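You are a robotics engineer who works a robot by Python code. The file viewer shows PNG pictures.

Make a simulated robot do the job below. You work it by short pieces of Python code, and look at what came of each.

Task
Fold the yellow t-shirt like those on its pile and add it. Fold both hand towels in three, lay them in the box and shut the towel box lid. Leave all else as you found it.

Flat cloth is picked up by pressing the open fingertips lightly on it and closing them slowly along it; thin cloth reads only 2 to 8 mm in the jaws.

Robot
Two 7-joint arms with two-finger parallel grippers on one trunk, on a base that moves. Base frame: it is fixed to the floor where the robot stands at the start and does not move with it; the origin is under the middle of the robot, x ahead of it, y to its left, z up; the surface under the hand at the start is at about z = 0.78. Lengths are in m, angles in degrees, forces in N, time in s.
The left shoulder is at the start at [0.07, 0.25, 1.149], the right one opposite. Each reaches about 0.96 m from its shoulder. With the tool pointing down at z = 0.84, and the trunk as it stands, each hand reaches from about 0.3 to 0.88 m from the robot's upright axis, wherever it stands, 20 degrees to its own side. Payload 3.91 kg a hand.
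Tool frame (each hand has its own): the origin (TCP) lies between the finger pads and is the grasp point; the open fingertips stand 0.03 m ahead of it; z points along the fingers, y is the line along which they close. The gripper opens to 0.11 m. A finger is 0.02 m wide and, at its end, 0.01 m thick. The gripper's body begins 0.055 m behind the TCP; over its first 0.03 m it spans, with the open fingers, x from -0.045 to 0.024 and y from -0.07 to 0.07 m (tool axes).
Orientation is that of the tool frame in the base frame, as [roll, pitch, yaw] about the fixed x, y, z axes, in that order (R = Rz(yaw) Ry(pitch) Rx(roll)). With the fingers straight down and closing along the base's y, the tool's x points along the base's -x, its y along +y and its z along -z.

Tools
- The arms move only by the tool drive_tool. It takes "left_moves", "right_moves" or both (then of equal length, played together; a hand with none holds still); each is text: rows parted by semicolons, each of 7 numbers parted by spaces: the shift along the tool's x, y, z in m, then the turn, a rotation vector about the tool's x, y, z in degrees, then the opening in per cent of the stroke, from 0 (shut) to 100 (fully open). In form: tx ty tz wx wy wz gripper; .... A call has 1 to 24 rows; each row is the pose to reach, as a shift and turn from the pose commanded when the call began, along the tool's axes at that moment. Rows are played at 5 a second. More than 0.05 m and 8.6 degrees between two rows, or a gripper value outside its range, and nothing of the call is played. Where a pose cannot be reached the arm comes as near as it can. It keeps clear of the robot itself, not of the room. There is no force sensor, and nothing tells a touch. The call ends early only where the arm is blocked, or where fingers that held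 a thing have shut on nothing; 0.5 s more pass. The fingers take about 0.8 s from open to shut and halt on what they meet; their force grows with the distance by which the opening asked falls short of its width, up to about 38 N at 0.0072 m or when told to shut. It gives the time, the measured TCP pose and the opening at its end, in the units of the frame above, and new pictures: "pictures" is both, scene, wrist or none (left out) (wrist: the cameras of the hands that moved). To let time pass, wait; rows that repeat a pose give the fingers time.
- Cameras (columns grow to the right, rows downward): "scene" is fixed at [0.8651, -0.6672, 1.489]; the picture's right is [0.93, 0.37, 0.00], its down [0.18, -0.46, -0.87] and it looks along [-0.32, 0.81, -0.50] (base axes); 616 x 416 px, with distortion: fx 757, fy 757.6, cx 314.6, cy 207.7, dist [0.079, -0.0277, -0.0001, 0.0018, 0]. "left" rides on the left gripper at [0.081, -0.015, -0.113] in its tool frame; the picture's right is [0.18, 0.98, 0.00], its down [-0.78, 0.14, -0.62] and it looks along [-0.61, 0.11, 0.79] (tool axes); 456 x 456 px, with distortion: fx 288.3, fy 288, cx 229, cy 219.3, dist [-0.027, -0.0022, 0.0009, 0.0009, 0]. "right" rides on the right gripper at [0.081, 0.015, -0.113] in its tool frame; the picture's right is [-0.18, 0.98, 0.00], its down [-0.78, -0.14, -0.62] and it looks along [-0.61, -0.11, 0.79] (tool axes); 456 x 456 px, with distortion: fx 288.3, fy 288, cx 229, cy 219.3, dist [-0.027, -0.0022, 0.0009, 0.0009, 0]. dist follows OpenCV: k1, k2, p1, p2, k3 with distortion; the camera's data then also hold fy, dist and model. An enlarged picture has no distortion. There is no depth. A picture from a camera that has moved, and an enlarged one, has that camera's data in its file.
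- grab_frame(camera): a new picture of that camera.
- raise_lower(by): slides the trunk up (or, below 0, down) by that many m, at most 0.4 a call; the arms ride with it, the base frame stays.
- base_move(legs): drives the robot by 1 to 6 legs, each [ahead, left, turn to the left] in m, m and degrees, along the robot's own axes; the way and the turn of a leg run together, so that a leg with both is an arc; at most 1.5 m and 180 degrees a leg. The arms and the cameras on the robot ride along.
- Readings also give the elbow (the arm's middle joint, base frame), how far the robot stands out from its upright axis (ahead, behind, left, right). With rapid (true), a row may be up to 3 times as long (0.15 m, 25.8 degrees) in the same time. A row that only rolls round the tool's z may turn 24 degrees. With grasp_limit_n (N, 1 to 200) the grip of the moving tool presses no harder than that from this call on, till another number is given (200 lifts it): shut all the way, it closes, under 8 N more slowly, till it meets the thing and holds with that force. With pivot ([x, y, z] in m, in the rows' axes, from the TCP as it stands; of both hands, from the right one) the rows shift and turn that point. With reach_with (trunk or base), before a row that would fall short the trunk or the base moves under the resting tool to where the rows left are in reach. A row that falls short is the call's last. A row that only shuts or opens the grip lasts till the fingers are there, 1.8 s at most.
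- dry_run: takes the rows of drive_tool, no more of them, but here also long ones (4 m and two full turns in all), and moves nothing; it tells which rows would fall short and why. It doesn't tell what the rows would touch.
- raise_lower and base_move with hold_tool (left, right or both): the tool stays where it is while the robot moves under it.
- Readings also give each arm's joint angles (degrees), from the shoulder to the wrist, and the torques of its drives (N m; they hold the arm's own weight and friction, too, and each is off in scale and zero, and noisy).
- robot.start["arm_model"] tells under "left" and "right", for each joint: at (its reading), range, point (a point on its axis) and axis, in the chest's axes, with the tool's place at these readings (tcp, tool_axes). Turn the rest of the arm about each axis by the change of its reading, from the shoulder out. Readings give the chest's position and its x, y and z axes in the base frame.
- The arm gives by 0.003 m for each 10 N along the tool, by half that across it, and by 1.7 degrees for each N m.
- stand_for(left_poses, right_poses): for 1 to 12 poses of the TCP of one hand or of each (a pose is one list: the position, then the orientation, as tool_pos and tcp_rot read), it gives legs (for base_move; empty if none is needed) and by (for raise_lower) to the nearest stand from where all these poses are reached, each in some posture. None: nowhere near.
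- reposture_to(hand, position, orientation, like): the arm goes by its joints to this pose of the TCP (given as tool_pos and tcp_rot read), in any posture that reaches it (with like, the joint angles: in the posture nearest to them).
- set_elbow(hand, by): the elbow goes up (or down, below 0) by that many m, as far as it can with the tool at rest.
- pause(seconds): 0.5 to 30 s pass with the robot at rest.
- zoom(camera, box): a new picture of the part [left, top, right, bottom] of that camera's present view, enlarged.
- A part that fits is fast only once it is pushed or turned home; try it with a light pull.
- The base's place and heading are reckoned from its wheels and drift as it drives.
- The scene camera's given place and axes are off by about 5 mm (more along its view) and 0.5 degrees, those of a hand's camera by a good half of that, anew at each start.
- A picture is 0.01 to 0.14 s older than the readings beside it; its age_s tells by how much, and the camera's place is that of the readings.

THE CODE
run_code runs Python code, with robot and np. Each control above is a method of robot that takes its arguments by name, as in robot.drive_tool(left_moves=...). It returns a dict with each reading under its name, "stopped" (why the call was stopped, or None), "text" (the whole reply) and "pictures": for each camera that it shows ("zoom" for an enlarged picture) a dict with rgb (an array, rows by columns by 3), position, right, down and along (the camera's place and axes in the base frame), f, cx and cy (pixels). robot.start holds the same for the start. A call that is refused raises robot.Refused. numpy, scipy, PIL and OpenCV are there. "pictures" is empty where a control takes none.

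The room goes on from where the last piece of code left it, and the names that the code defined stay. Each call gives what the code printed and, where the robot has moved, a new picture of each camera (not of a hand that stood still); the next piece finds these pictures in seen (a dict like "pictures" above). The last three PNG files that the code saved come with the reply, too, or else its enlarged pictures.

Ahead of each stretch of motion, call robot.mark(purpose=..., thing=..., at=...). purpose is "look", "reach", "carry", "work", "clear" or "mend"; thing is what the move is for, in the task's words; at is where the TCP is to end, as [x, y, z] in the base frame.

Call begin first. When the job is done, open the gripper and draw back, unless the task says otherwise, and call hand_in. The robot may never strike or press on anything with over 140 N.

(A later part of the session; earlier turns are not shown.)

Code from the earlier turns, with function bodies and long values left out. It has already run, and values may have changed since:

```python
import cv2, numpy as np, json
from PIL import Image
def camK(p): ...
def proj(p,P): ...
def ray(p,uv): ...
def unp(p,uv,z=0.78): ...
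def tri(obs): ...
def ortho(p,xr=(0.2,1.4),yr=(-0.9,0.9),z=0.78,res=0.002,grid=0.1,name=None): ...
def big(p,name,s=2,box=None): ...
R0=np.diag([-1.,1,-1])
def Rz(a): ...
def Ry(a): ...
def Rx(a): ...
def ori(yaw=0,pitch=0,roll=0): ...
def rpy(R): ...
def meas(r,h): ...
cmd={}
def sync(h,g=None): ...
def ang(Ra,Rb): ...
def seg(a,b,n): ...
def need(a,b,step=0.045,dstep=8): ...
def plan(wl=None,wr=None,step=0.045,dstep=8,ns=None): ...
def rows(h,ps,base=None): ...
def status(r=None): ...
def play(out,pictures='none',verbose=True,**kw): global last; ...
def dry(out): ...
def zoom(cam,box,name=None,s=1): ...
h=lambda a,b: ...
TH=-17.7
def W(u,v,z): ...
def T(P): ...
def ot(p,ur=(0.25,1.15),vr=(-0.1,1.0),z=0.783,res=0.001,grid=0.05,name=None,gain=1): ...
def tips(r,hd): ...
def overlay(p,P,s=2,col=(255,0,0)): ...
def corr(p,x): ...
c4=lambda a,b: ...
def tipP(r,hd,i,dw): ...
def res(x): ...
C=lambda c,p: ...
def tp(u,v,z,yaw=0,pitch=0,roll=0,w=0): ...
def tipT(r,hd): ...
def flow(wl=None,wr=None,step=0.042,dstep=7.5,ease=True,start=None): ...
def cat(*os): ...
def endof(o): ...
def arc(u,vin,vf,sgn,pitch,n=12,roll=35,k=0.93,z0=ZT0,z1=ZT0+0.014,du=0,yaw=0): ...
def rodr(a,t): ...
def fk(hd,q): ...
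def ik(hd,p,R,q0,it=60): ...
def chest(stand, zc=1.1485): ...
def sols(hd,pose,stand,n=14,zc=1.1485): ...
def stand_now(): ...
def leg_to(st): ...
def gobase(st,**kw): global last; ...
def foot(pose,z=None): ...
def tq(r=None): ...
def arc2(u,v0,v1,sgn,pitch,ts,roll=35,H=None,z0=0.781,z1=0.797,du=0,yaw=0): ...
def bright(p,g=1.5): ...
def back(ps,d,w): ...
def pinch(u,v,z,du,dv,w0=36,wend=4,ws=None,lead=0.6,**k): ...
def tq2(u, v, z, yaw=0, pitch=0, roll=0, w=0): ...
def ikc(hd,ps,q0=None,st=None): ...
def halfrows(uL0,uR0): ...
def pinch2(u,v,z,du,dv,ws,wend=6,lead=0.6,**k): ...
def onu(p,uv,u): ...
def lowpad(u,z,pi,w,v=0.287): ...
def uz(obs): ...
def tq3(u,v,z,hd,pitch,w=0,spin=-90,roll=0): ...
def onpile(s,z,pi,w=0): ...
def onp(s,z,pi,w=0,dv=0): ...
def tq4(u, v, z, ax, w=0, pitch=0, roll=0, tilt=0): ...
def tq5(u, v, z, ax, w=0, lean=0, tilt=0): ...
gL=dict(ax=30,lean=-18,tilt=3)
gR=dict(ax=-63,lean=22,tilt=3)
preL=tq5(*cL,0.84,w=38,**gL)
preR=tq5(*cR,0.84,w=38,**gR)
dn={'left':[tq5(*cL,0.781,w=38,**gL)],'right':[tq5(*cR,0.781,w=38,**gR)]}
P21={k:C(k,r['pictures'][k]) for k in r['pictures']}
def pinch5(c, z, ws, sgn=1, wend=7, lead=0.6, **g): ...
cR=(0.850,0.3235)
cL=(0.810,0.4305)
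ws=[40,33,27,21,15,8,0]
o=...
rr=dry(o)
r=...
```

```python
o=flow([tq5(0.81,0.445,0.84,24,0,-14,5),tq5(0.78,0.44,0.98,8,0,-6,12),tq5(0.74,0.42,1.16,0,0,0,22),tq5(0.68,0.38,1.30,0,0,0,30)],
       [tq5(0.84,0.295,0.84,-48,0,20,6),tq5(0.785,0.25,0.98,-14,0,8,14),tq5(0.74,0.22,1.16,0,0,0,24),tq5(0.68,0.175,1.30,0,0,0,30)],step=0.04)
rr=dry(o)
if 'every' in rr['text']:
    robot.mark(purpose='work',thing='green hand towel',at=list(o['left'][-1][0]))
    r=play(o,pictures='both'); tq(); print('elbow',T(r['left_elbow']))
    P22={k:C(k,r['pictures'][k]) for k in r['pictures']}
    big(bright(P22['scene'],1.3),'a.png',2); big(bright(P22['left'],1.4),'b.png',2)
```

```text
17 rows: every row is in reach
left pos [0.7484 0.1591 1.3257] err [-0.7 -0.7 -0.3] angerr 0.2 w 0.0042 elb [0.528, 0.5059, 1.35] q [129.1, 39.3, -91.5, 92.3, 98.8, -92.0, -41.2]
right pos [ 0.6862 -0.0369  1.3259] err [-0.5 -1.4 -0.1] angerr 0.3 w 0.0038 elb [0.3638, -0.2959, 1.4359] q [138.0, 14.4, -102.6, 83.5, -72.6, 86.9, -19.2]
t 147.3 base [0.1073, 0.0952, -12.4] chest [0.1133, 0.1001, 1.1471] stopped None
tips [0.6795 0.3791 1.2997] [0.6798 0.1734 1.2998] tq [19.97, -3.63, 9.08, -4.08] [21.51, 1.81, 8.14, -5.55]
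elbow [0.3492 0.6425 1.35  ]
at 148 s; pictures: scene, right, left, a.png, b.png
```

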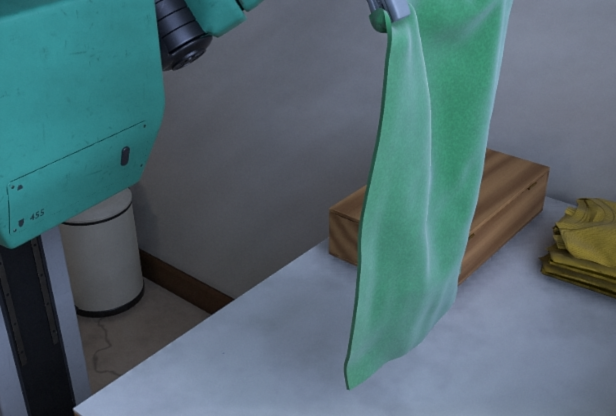

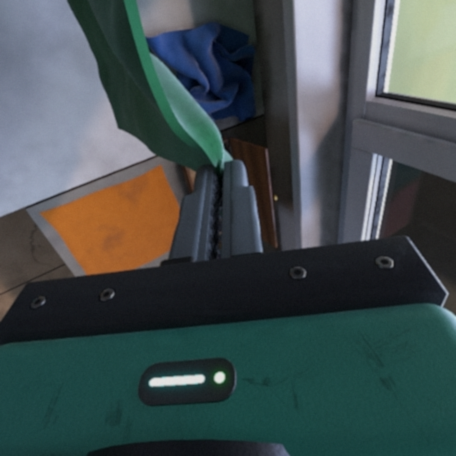

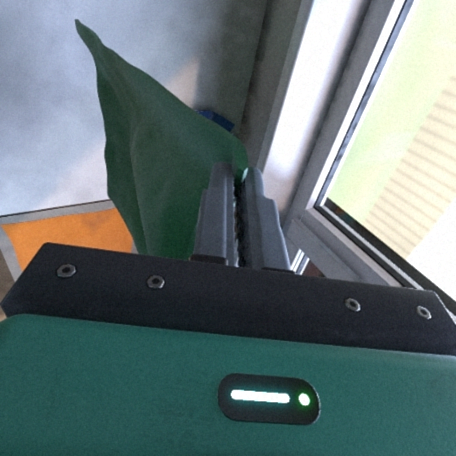

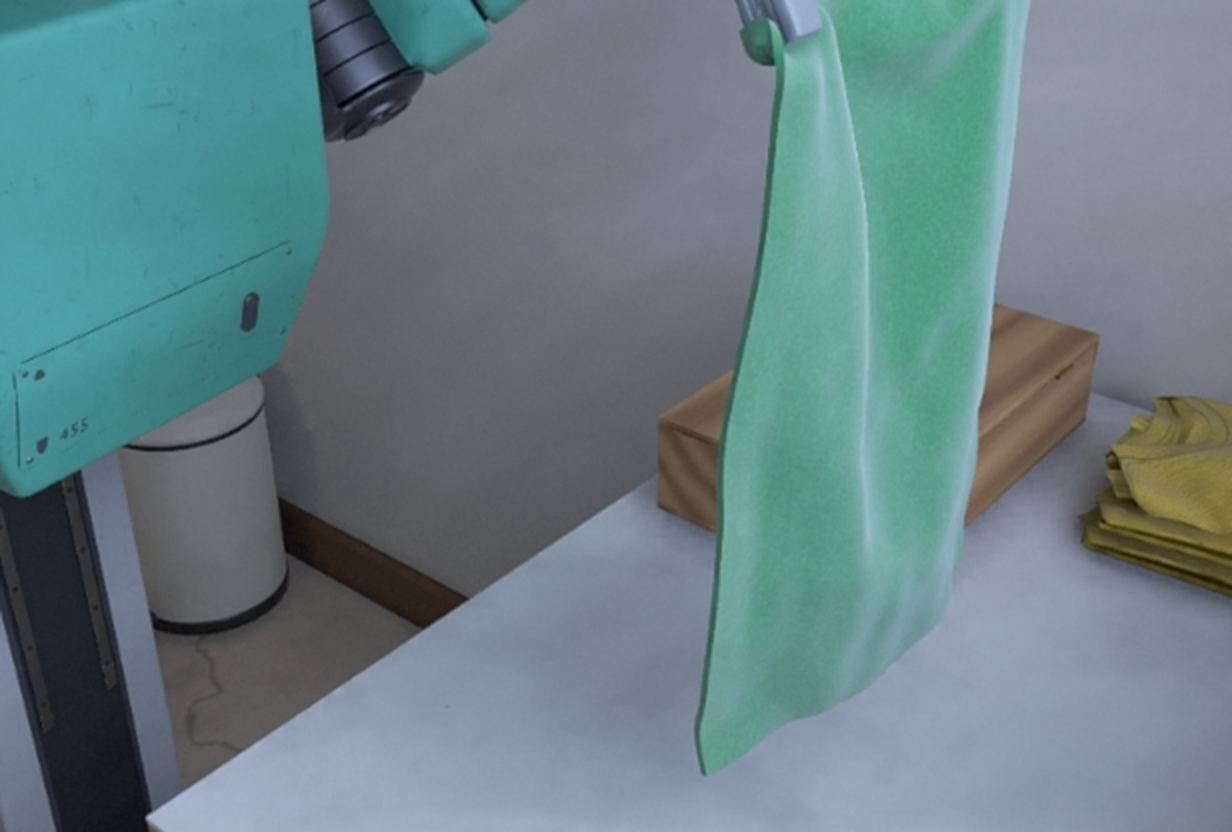

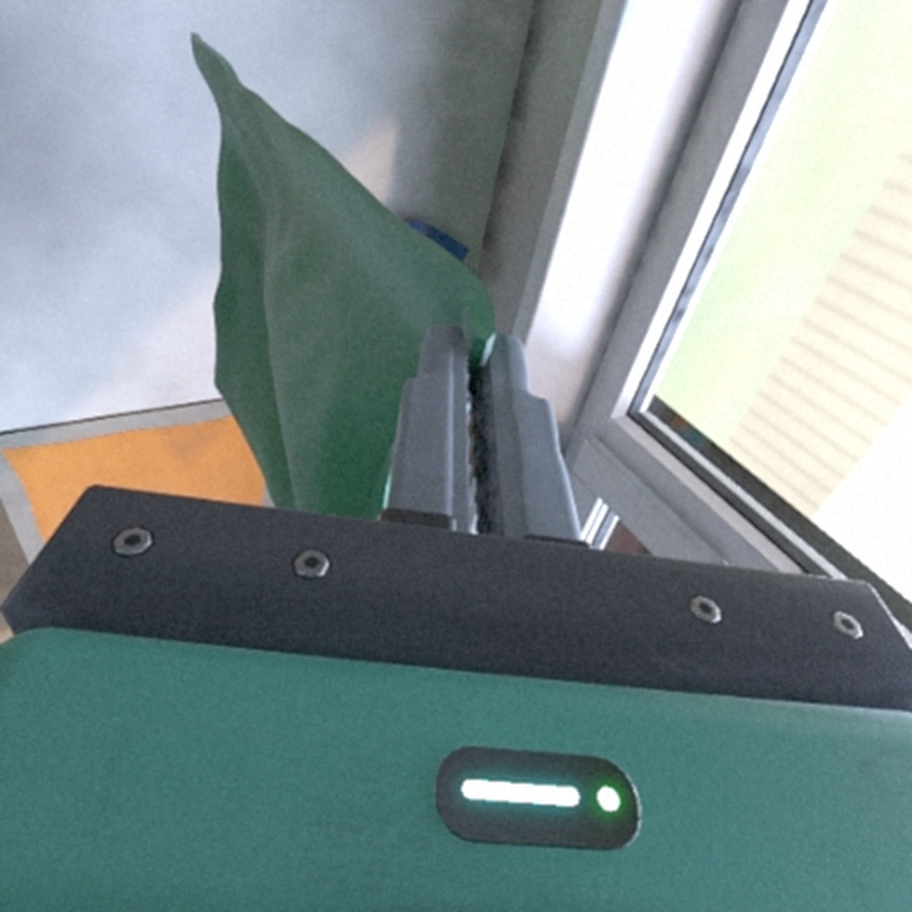

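```python
X1,e=tri([(P22['scene'],h(705,774)),(P22['left'],h(216,385)),(P22['right'],(119,128))]); print(T(X1),e)
X2,e=tri([(P22['scene'],h(963,555)),(P22['left'],h(193,35))]); print(T(X2),e,np.linalg.norm(X1-X2))
print(onu(P22['left'],h(193,35),0.68),onu(P22['left'],h(193,35),0.67))
z=zoom('scene',[350,0,530,120]); big(bright(z,1.1),'a.png',2)
z=zoom('right',[60,0,280,220]); big(bright(z,1.6),'b.png',2)
```

```text
[0.6756 0.1168 0.9207] [0.0038, 0.0026, 0.0031]
[0.6794 0.4029 0.9053] [0.0001, 0.0001] 0.2865460794787853
[0.68   0.4025 0.9014] [0.67   0.4094 0.962 ]
at 151 s; pictures: a.png, b.png
```

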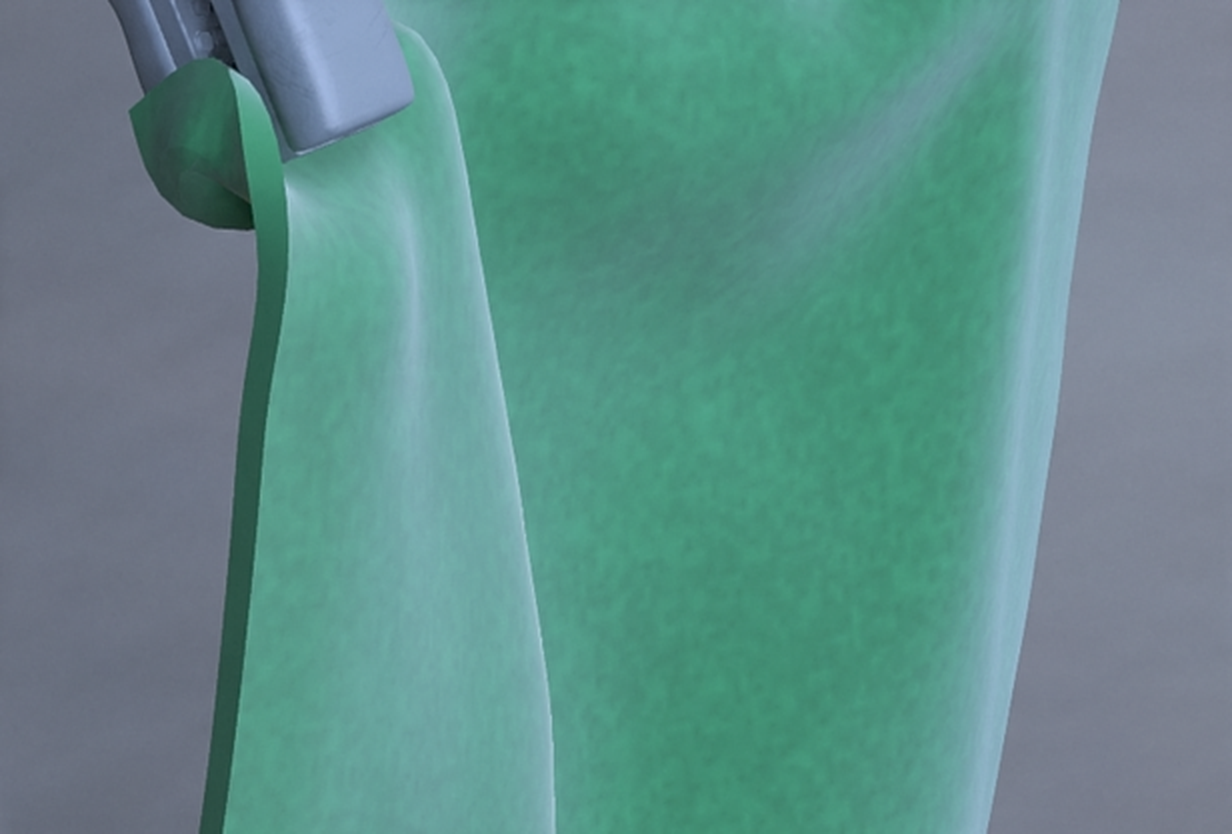

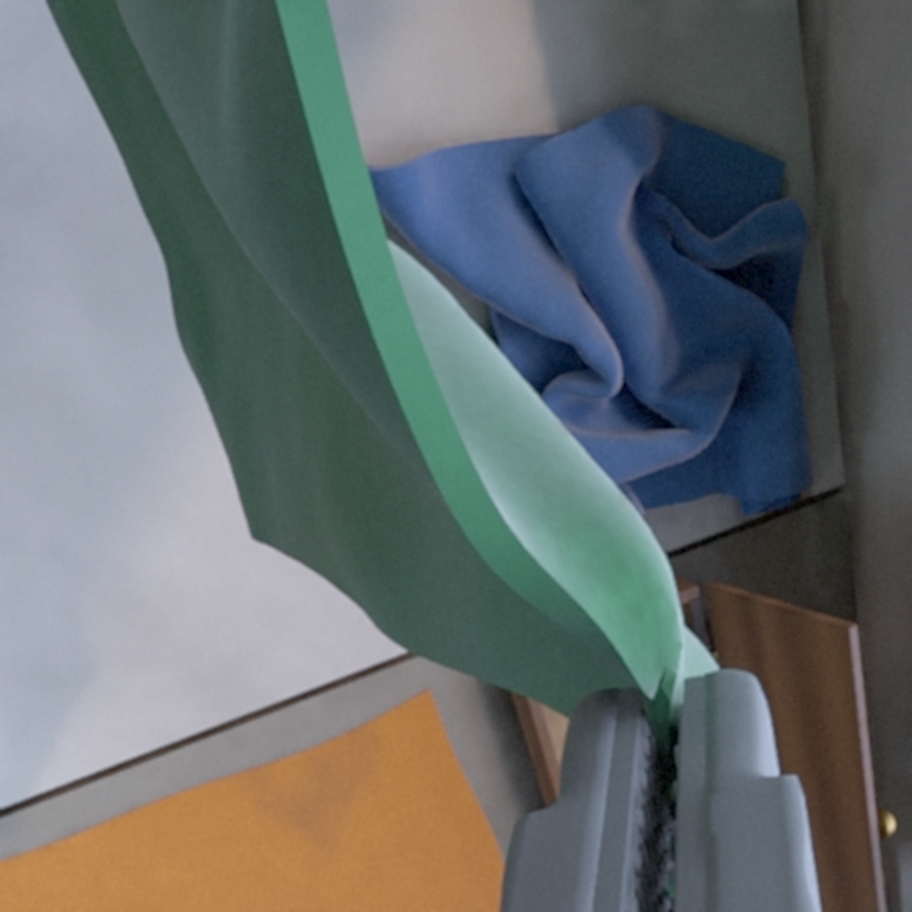

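```python
VL,VR=0.356,0.116
def both(u,z,tilt,w=0,vl=None,vr=None): return tq5(u,vl or VL,z,0,w,0,tilt),tq5(u,vr or VR,z,0,w,0,tilt)
def flow2(ps,**k): return flow([p[0] for p in ps],[p[1] for p in ps],**k)
def rows2(ps): return {'left':[p[0] for p in ps],'right':[p[1] for p in ps]}
a=flow2([both(0.755,1.245,30,vl=0.362,vr=0.128),both(0.775,1.19,30)],step=0.025)
b=flow2([both(0.762,1.165,30),both(0.72,1.128,30),both(0.60,1.012,28),both(0.50,0.912,22),both(0.445,0.86,12)],step=0.03,start=endof(a))
o=cat(a,b); rr=dry(o)
if 'every' in rr['text']:
    r=play(o,pictures='both'); tq(); print('elbow',T(r['left_elbow']))
    P23={k:C(k,r['pictures'][k]) for k in r['pictures']}
    big(bright(P23['scene'],1.3),'a.png',2); big(bright(P23['left'],1.4),'b.png',2)
    ot(P23['scene'],ur=(0.3,0.9),vr=(0.0,0.55),z=0.783,res=0.0007,name='c.png',gain=1.3);
```

```text
25 rows: every row is in reach
left pos [0.5237 0.2036 0.8899] err [-2.5 -2.1  0.6] angerr 0.9 w 0.0042 elb [0.5511, 0.5681, 1.175] q [97.8, 51.8, -114.5, 143.3, 64.7, -74.5, 0.0]
right pos [ 0.4525 -0.0226  0.8896] err [-0.8  0.3  0.3] angerr 0.5 w 0.0034 elb [0.4679, -0.3241, 1.267] q [109.3, 14.8, -120.5, 135.4, -106.2, 66.0, 37.4]
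t 157.1 base [0.1073, 0.0952, -12.4] chest [0.1125, 0.1, 1.1473] stopped None
tips [0.4436 0.3529 0.8606] [0.4444 0.1162 0.8603] tq [15.79, 1.01, 5.28, 0.35] [19.45, 1.53, 4.6, 1.35]
elbow [0.3523 0.7088 1.175 ]
at 157 s; pictures: scene, right, left, a.png, b.png, c.png
```

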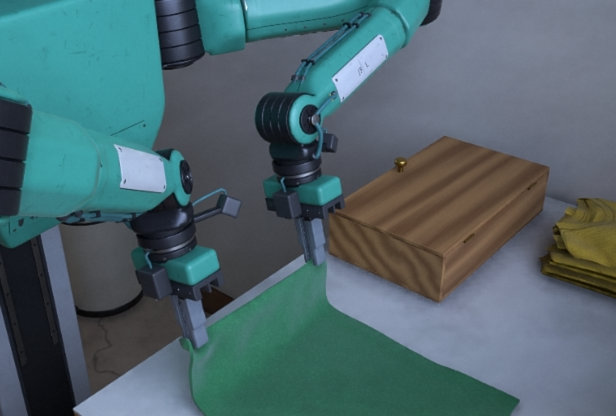

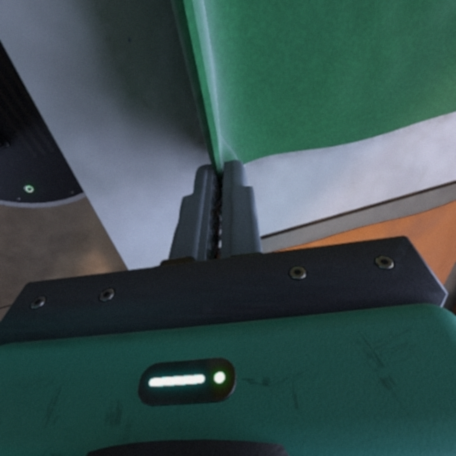

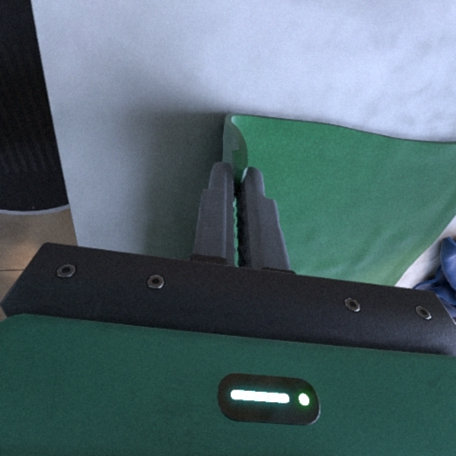

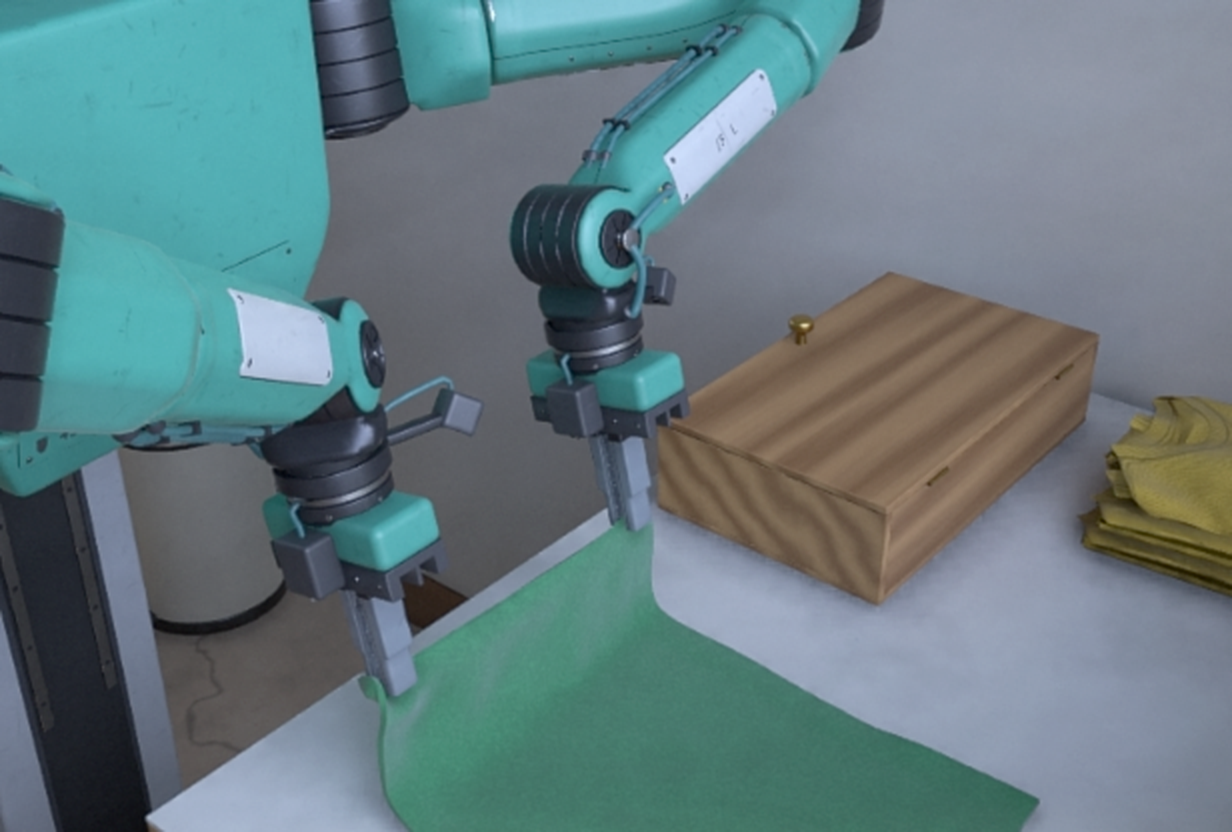

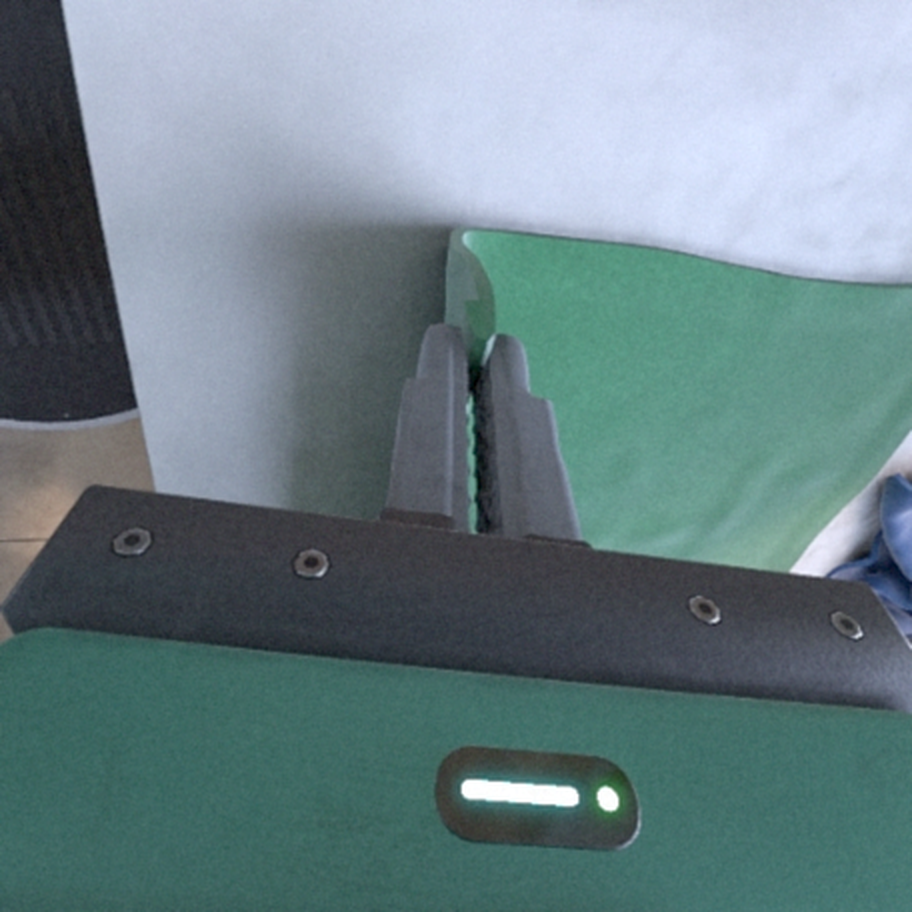

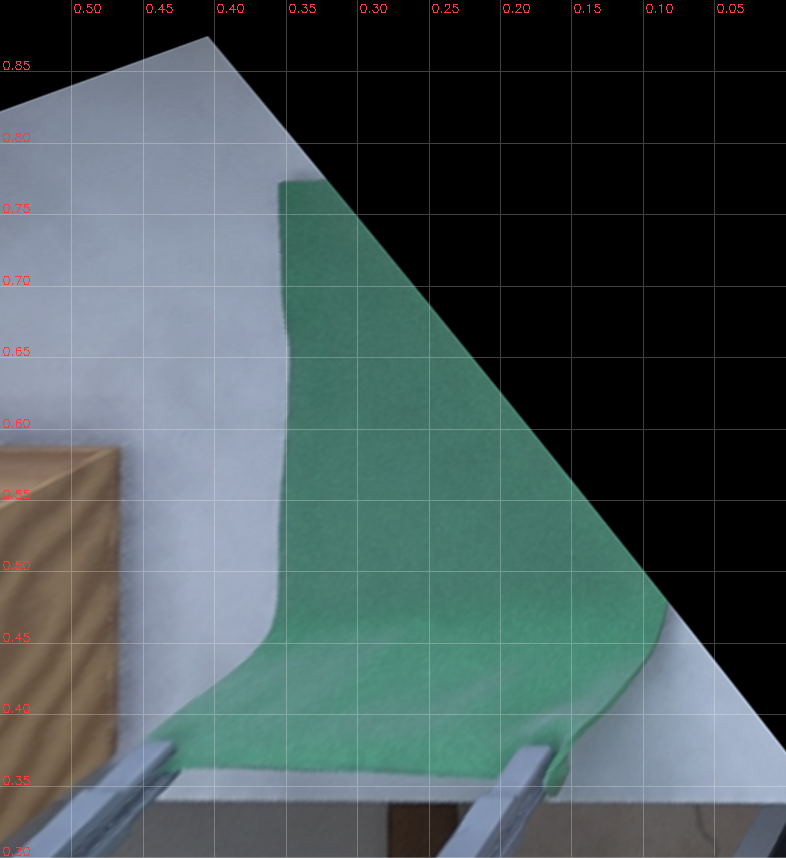

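```python
VL,VR=0.351,0.116
S=[(0.452,0.856,6),(0.468,0.85,-1),(0.49,0.842,-9),(0.515,0.832,-17),(0.539,0.822,-25),(0.56,0.811,-33),(0.575,0.803,-39),(0.583,0.799,-42)]
o=rows2([both(*s) for s in S]); rr=dry(o)
if 'every' in rr['text']:
    r=play(o,pictures='both'); tq()
    P24={k:C(k,r['pictures'][k]) for k in r['pictures']}
    big(bright(P24['left'],1.4),'b.png',2)
    ot(P24['scene'],ur=(0.3,0.9),vr=(0.0,0.55),z=0.785,res=0.0007,name='c.png',gain=1.3);
    ot(P24['left'],ur=(0.35,0.9),vr=(0.0,0.5),z=0.785,res=0.0007,name='a.png',gain=1.3);
```

```text
8 rows: every row is in reach
left pos [0.6788 0.1496 0.8221] err [-2.4 -1.4  0.8] angerr 0.5 w 0.0042 elb [0.6231, 0.405, 1.1148] q [86.0, 26.2, -111.6, 76.4, 120.1, -97.2, -49.0]
right pos [ 0.6081 -0.0747  0.8217] err [-1.7 -1.9  0.4] angerr 0.4 w 0.0034 elb [0.478, -0.3427, 1.12] q [87.0, 17.3, -113.7, 76.4, -50.2, 87.1, -34.9]
t 159.3 base [0.1073, 0.0952, -12.4] chest [0.1137, 0.0991, 1.1474] stopped None
tips [0.5813 0.349  0.7996] [0.5821 0.1137 0.7993] tq [25.41, 1.3, 8.01, -0.51] [27.35, 0.77, 8.93, -0.26]
at 159 s; pictures: scene, right, left, b.png, c.png, a.png
```

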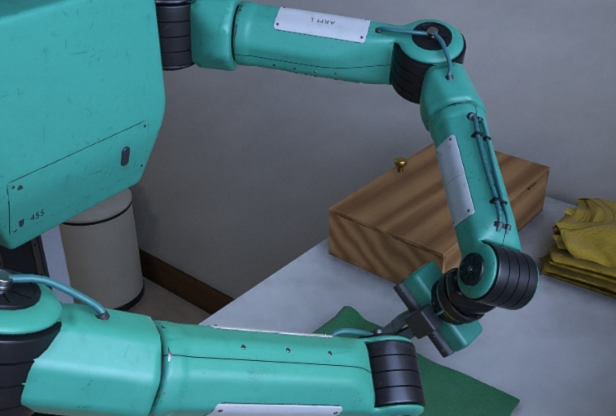

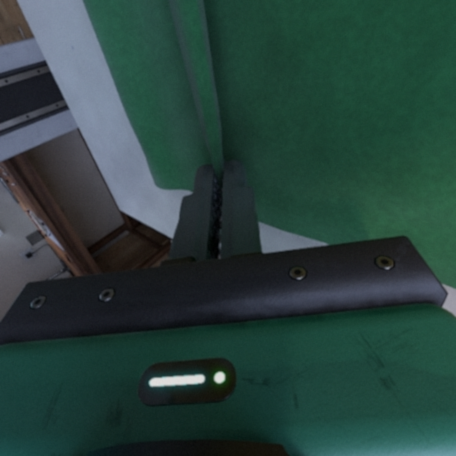

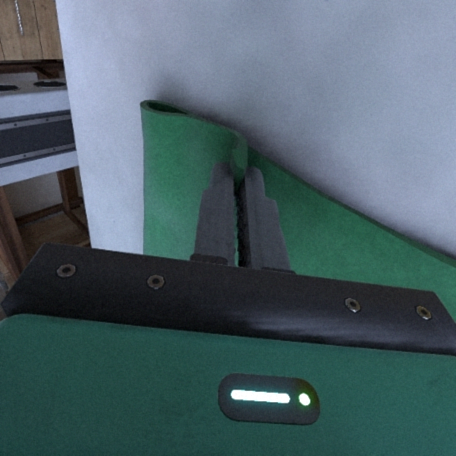

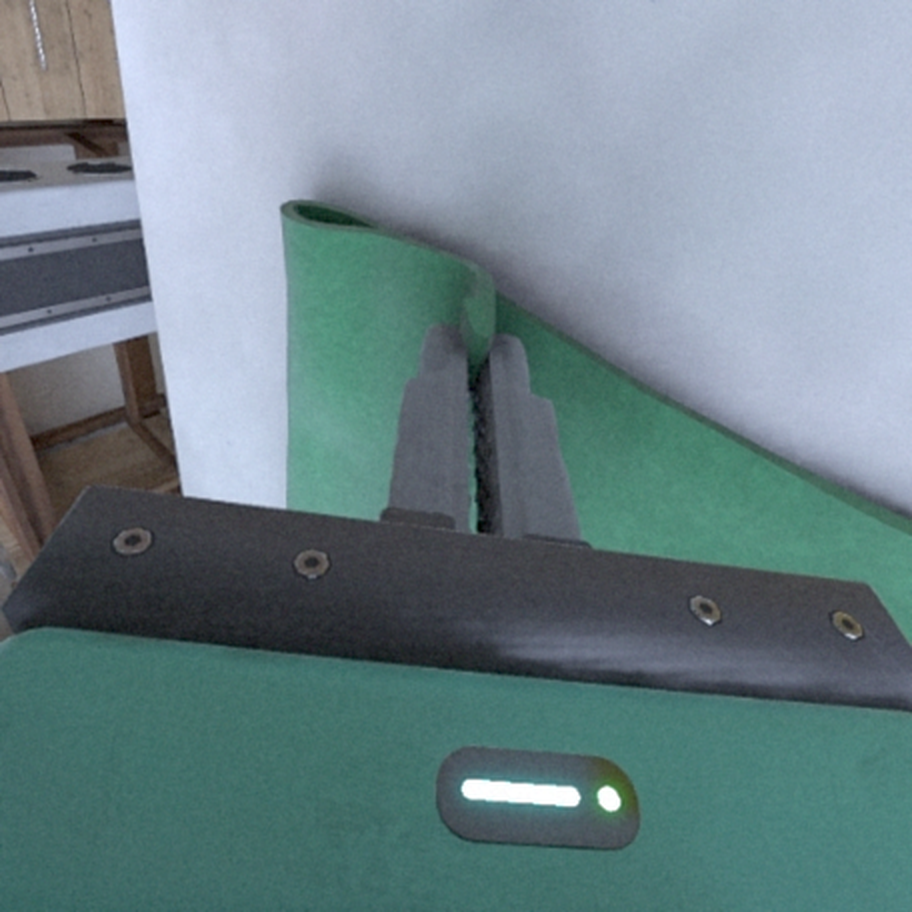

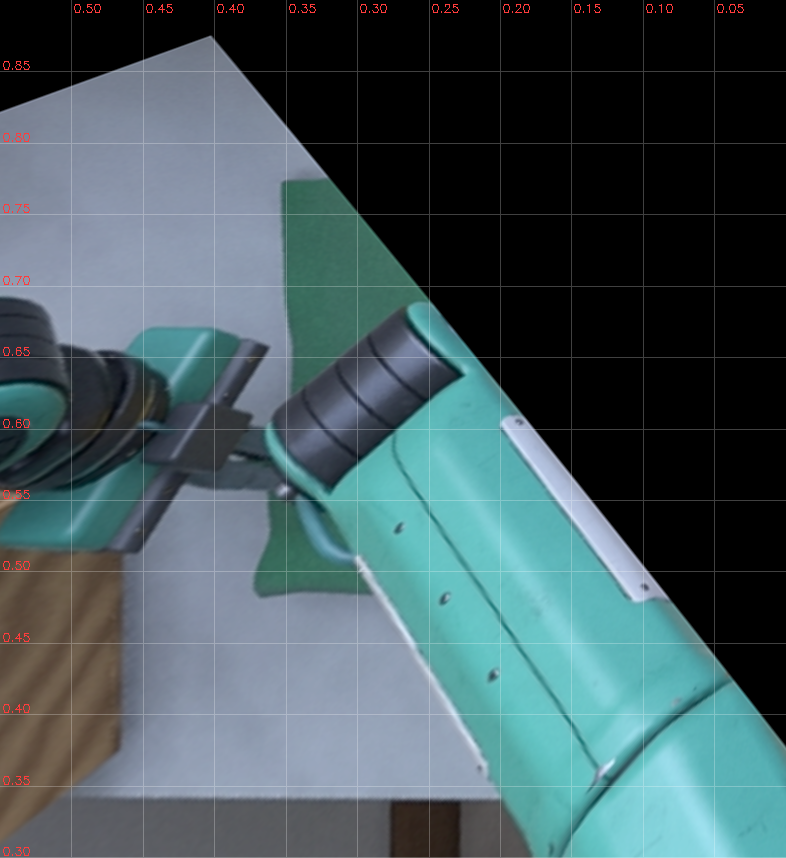

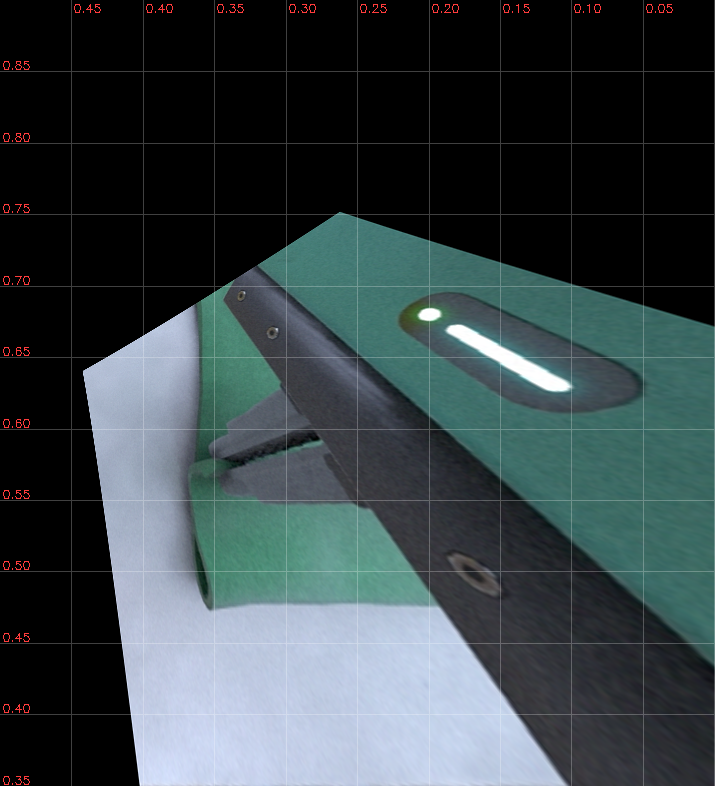

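```python
S=[(0.587,0.799,-42,0),(0.590,0.803,-42,16),(0.597,0.811,-40,20),(0.61,0.826,-35,24)]
a=rows2([both(*s) for s in S])
b=flow2([both(0.68,0.875,-16,34,vl=0.347,vr=0.112),both(0.755,0.85,-3,40,vl=0.345,vr=0.11)],start=endof(a),step=0.035)
o=cat(a,b); rr=dry(o)
if 'every' in rr['text']:
    robot.mark(purpose='reach',thing='green hand towel',at=list(both(0.755,0.78,-3)[0][0]))
    r=play(o,pictures='both'); tq()
    P25={k:C(k,r['pictures'][k]) for k in r['pictures']}
    Image.fromarray(overlay(bright(P25['left'],1.4),foot(cmd['left'],0.783))).save('a.png');Image.fromarray(overlay(bright(P25['right'],1.5),foot(cmd['right'],0.783))).save('b.png')
    ot(P25['scene'],ur=(0.3,0.9),vr=(0.0,0.55),z=0.787,res=0.0007,name='c.png',gain=1.3);
```

```text
10 rows: every row is in reach
left pos [0.8252 0.0983 0.8794] err [-0.4 -0.3 -0.6] angerr 0.3 w 0.0391 elb [0.6269, 0.3909, 1.1662] q [93.9, 24.3, -108.7, 72.1, 100.8, -77.2, -49.8]
right pos [ 0.7542 -0.127   0.8801] err [ 0.  -1.8  0.1] angerr 0.4 w 0.0395 elb [0.4782, -0.3371, 1.197] q [98.6, 16.4, -116.6, 73.4, -71.7, 71.4, -33.4]
t 162.4 base [0.1073, 0.0952, -12.4] chest [0.1142, 0.0988, 1.1471] stopped None
tips [0.7546 0.3445 0.8494] [0.7554 0.1083 0.8501] tq [27.09, -0.38, 9.11, -1.64] [28.59, -0.22, 9.91, -2.1]
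at 162 s; pictures: scene, right, left, a.png, b.png, c.png
```

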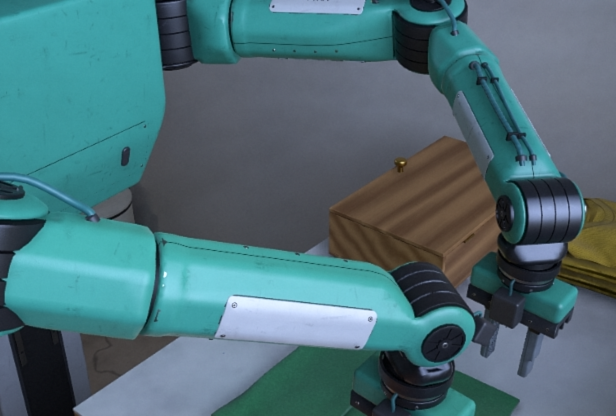

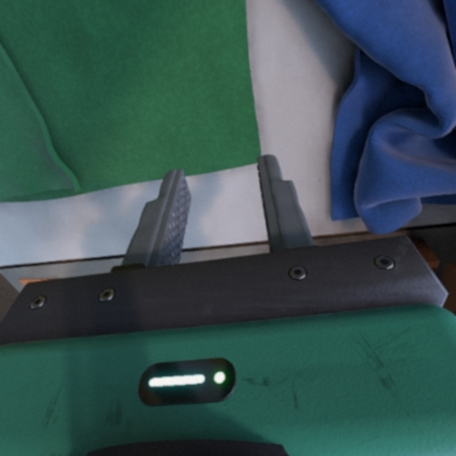

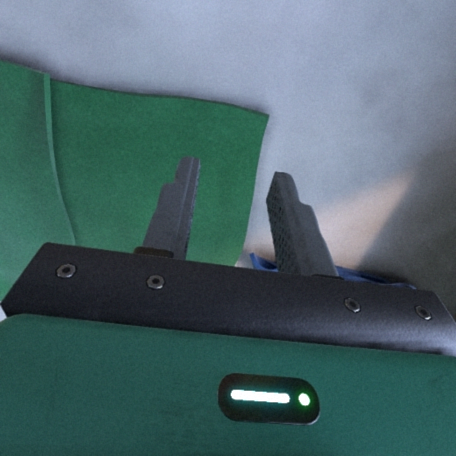

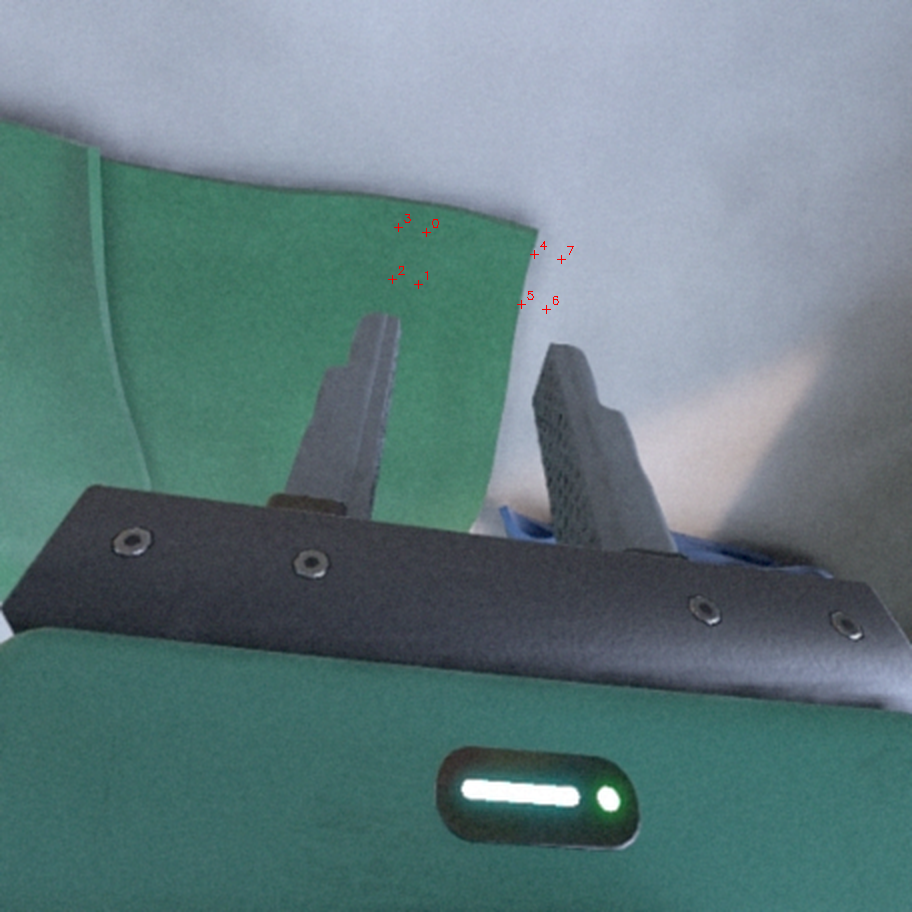

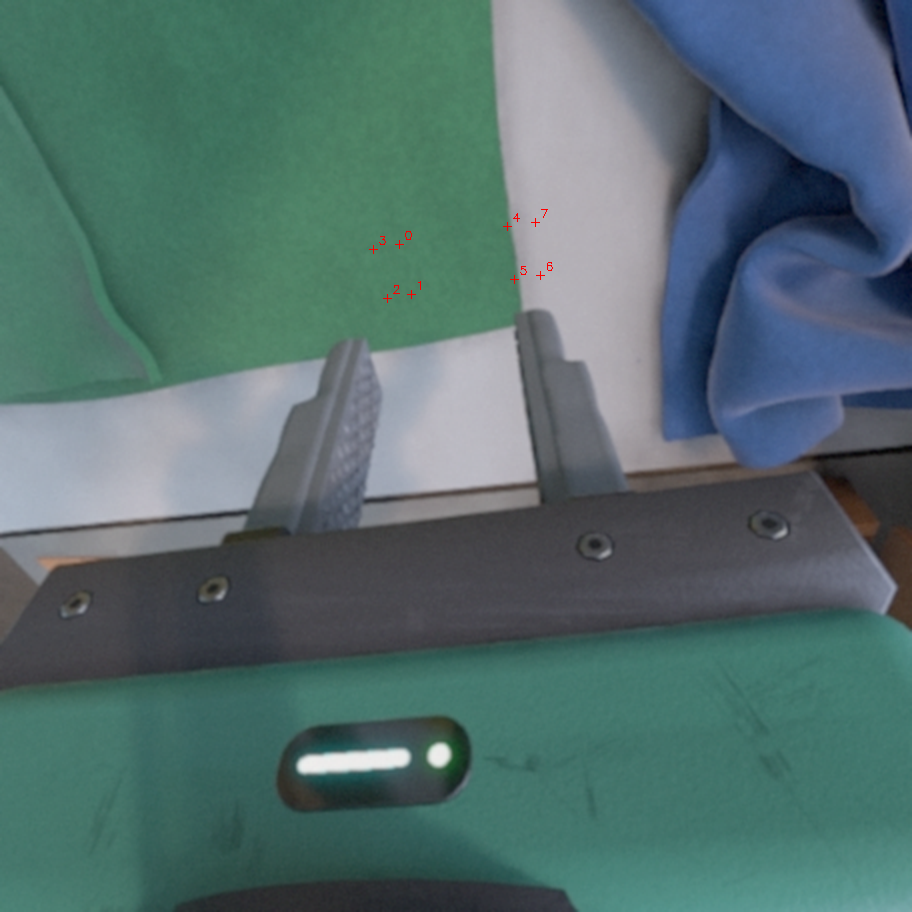

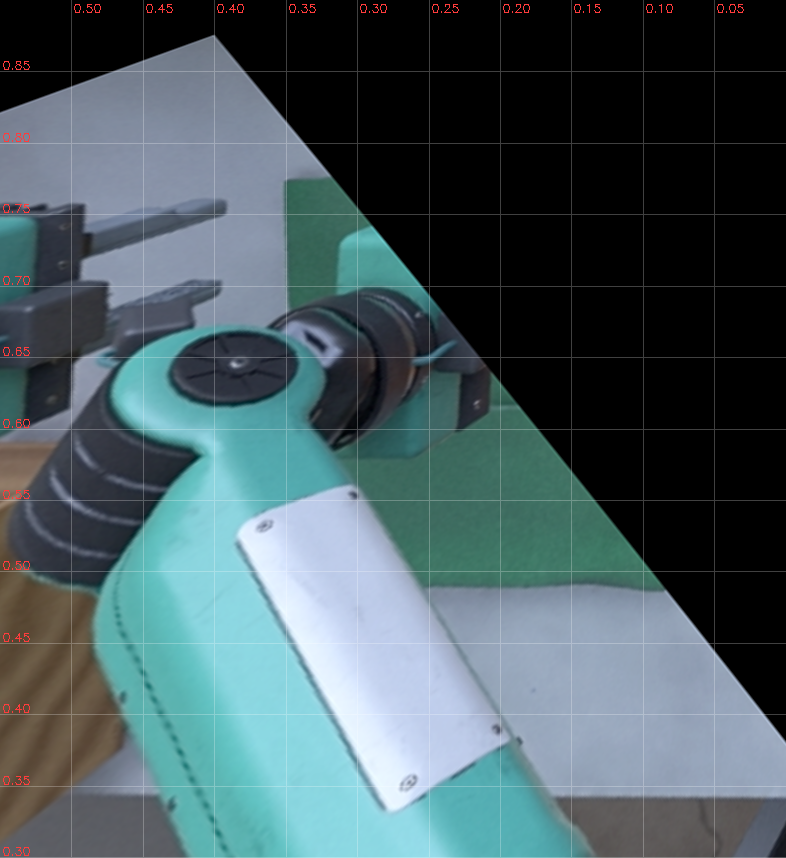

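```python
print('left: corner',T(unp(P25['left'],h(538,231),0.783)),'flap',T(unp(P25['left'],h(100,150),0.79)),T(unp(P25['left'],h(150,485),0.79)))
print('right: corner',T(unp(P25['right'],h(521,326),0.783)),'flap',T(unp(P25['right'],h(162,380),0.79)),T(unp(P25['right'],h(5,85),0.79)))
VL,VR=0.343,0.101; g=dict(ax=0,lean=0,tilt=-3); ws=[40,33,27,21,15,8,0]
o={hd:[tq5(0.757,v,z,w=40,**g) for z in (0.822,0.798,0.785)]+pinch5((0.757,v),0.7778,ws,sgn=-1,**g) for hd,v in (('left',VL),('right',VR))}
rr=dry(o)
if 'every' in rr['text']:
    r=play(o,pictures='wrist'); tq()
    z=zoom('right',[130,70,310,250]); big(bright(z,1.6),'z2.png',2)
    z=zoom('left',[150,70,330,250]); big(bright(z,1.6),'z1.png',2)
```

```text
left: corner [0.7741 0.3632 0.783 ] flap [0.6244 0.3639 0.79  ] [0.6184 0.2081 0.79  ]
right: corner [0.7755 0.0798 0.783 ] flap [0.6202 0.0817 0.79  ] [0.6239 0.1947 0.79  ]
11 rows: every row is in reach
left pos [0.8114 0.1005 0.8099] err [ 0.2 -0.6  2.1] angerr 0.2 w 0.008 elb [0.6269, 0.388, 1.135] q [89.2, 23.8, -111.8, 72.3, 98.4, -70.7, -48.3]
right pos [ 0.7383 -0.1306  0.811 ] err [ 0.7 -1.2  3.2] angerr 0.6 w 0.0076 elb [0.4787, -0.341, 1.162] q [93.6, 16.9, -119.2, 74.8, -76.1, 65.0, -31.4]
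t 169.8 base [0.1073, 0.0952, -12.4] chest [0.1133, 0.0988, 1.1473] stopped None
tips [0.7409 0.3423 0.7799] [0.7417 0.1002 0.781 ] tq [23.32, -0.1, 6.48, -0.53] [24.3, -0.15, 6.51, -0.4]
at 170 s; pictures: scene, right, left, z2.png, z1.png
```

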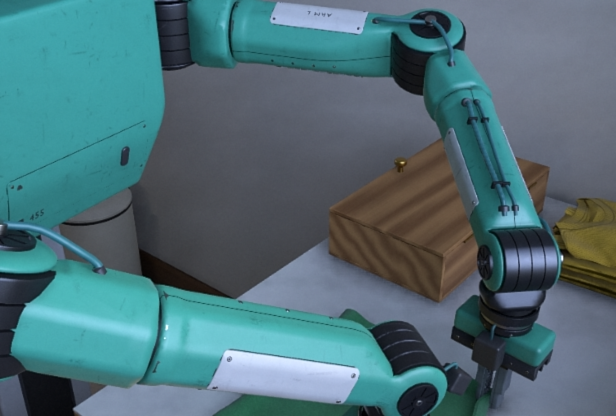

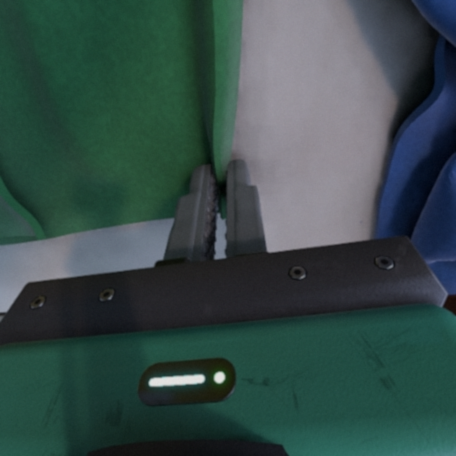

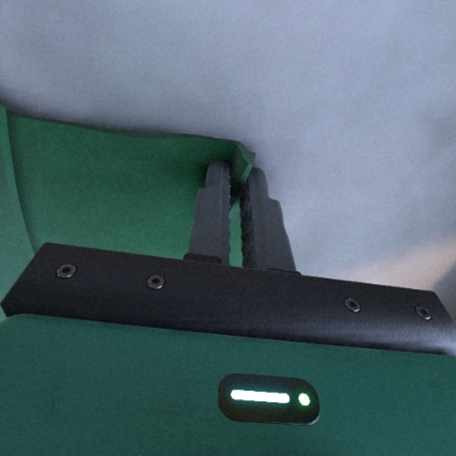

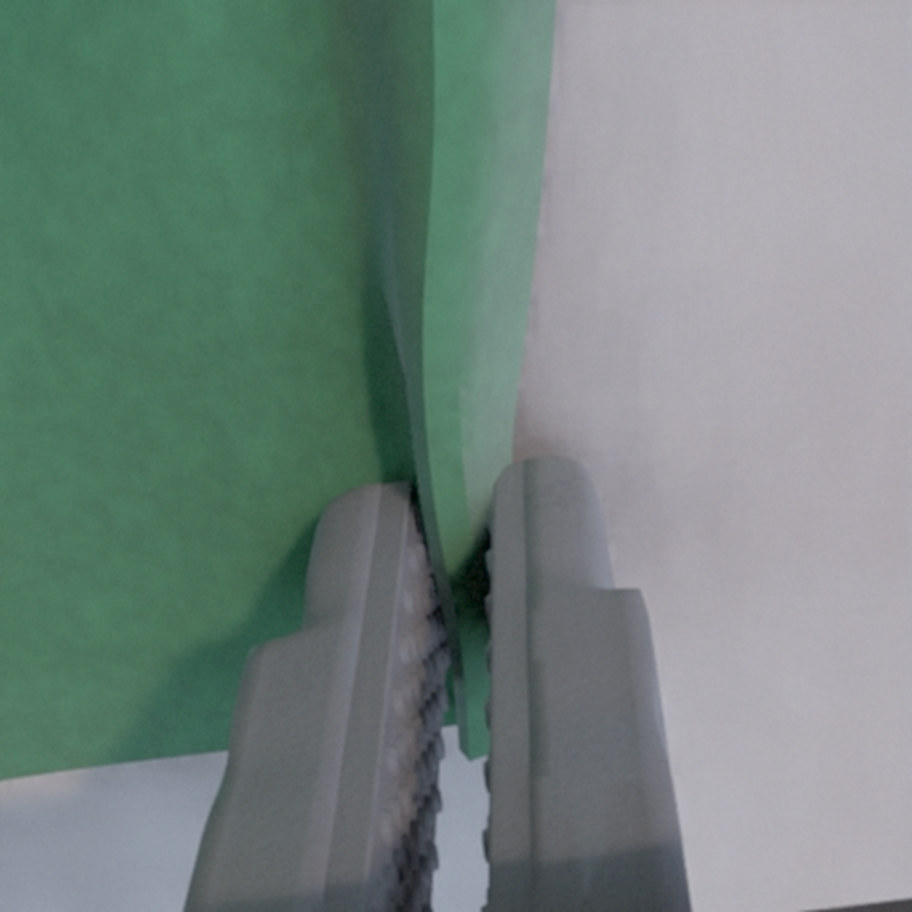

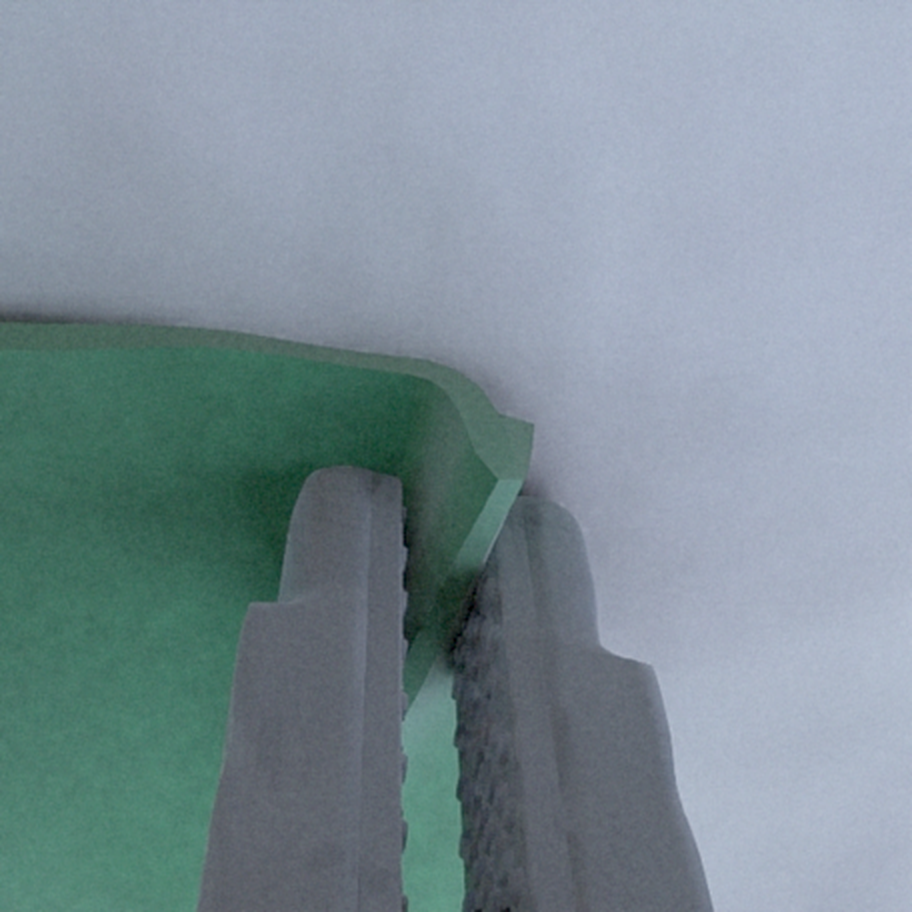

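```python
VL,VR=0.342,0.102
S=[(0.739,0.792,-1),(0.733,0.808,4),(0.721,0.824,10),(0.703,0.836,17),(0.68,0.843,24),(0.654,0.845,31),(0.626,0.841,37),(0.598,0.832,41),(0.574,0.821,43),(0.556,0.812,44),(0.545,0.807,44),(0.541,0.806,44)]
o=rows2([both(*s) for s in S]); rr=dry(o)
if 'every' in rr['text']:
    robot.mark(purpose='work',thing='green hand towel',at=list(o['left'][-1][0]))
    r=play(o,pictures='both'); tq()
    P26={k:C(k,r['pictures'][k]) for k in r['pictures']}
    big(bright(P26['left'],1.4),'b.png',2)
    ot(P26['scene'],ur=(0.3,0.9),vr=(0.0,0.55),z=0.795,res=0.0007,name='c.png',gain=1.3);
```

```text
12 rows: every row is in reach
left pos [0.5991 0.168  0.827 ] err [-0.4  0.3 -0.6] angerr 0.2 w 0.0042 elb [0.5742, 0.5319, 1.1121] q [85.3, 45.5, -123.4, 136.6, 13.9, -76.7, 17.4]
right pos [ 0.5263 -0.0624  0.8277] err [-0.2 -1.4  0.1] angerr 0.2 w 0.0038 elb [0.4911, -0.314, 1.1751] q [96.1, 12.3, -130.9, 131.2, -146.7, 88.4, 49.4]
t 172.8 base [0.1073, 0.0952, -12.4] chest [0.1129, 0.0999, 1.1463] stopped None
tips [0.5404 0.3422 0.8053] [0.5411 0.1006 0.806 ] tq [17.13, 0.03, 7.22, 3.67] [21.49, 0.46, 7.01, 2.35]
at 173 s; pictures: scene, right, left, b.png, c.png
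```

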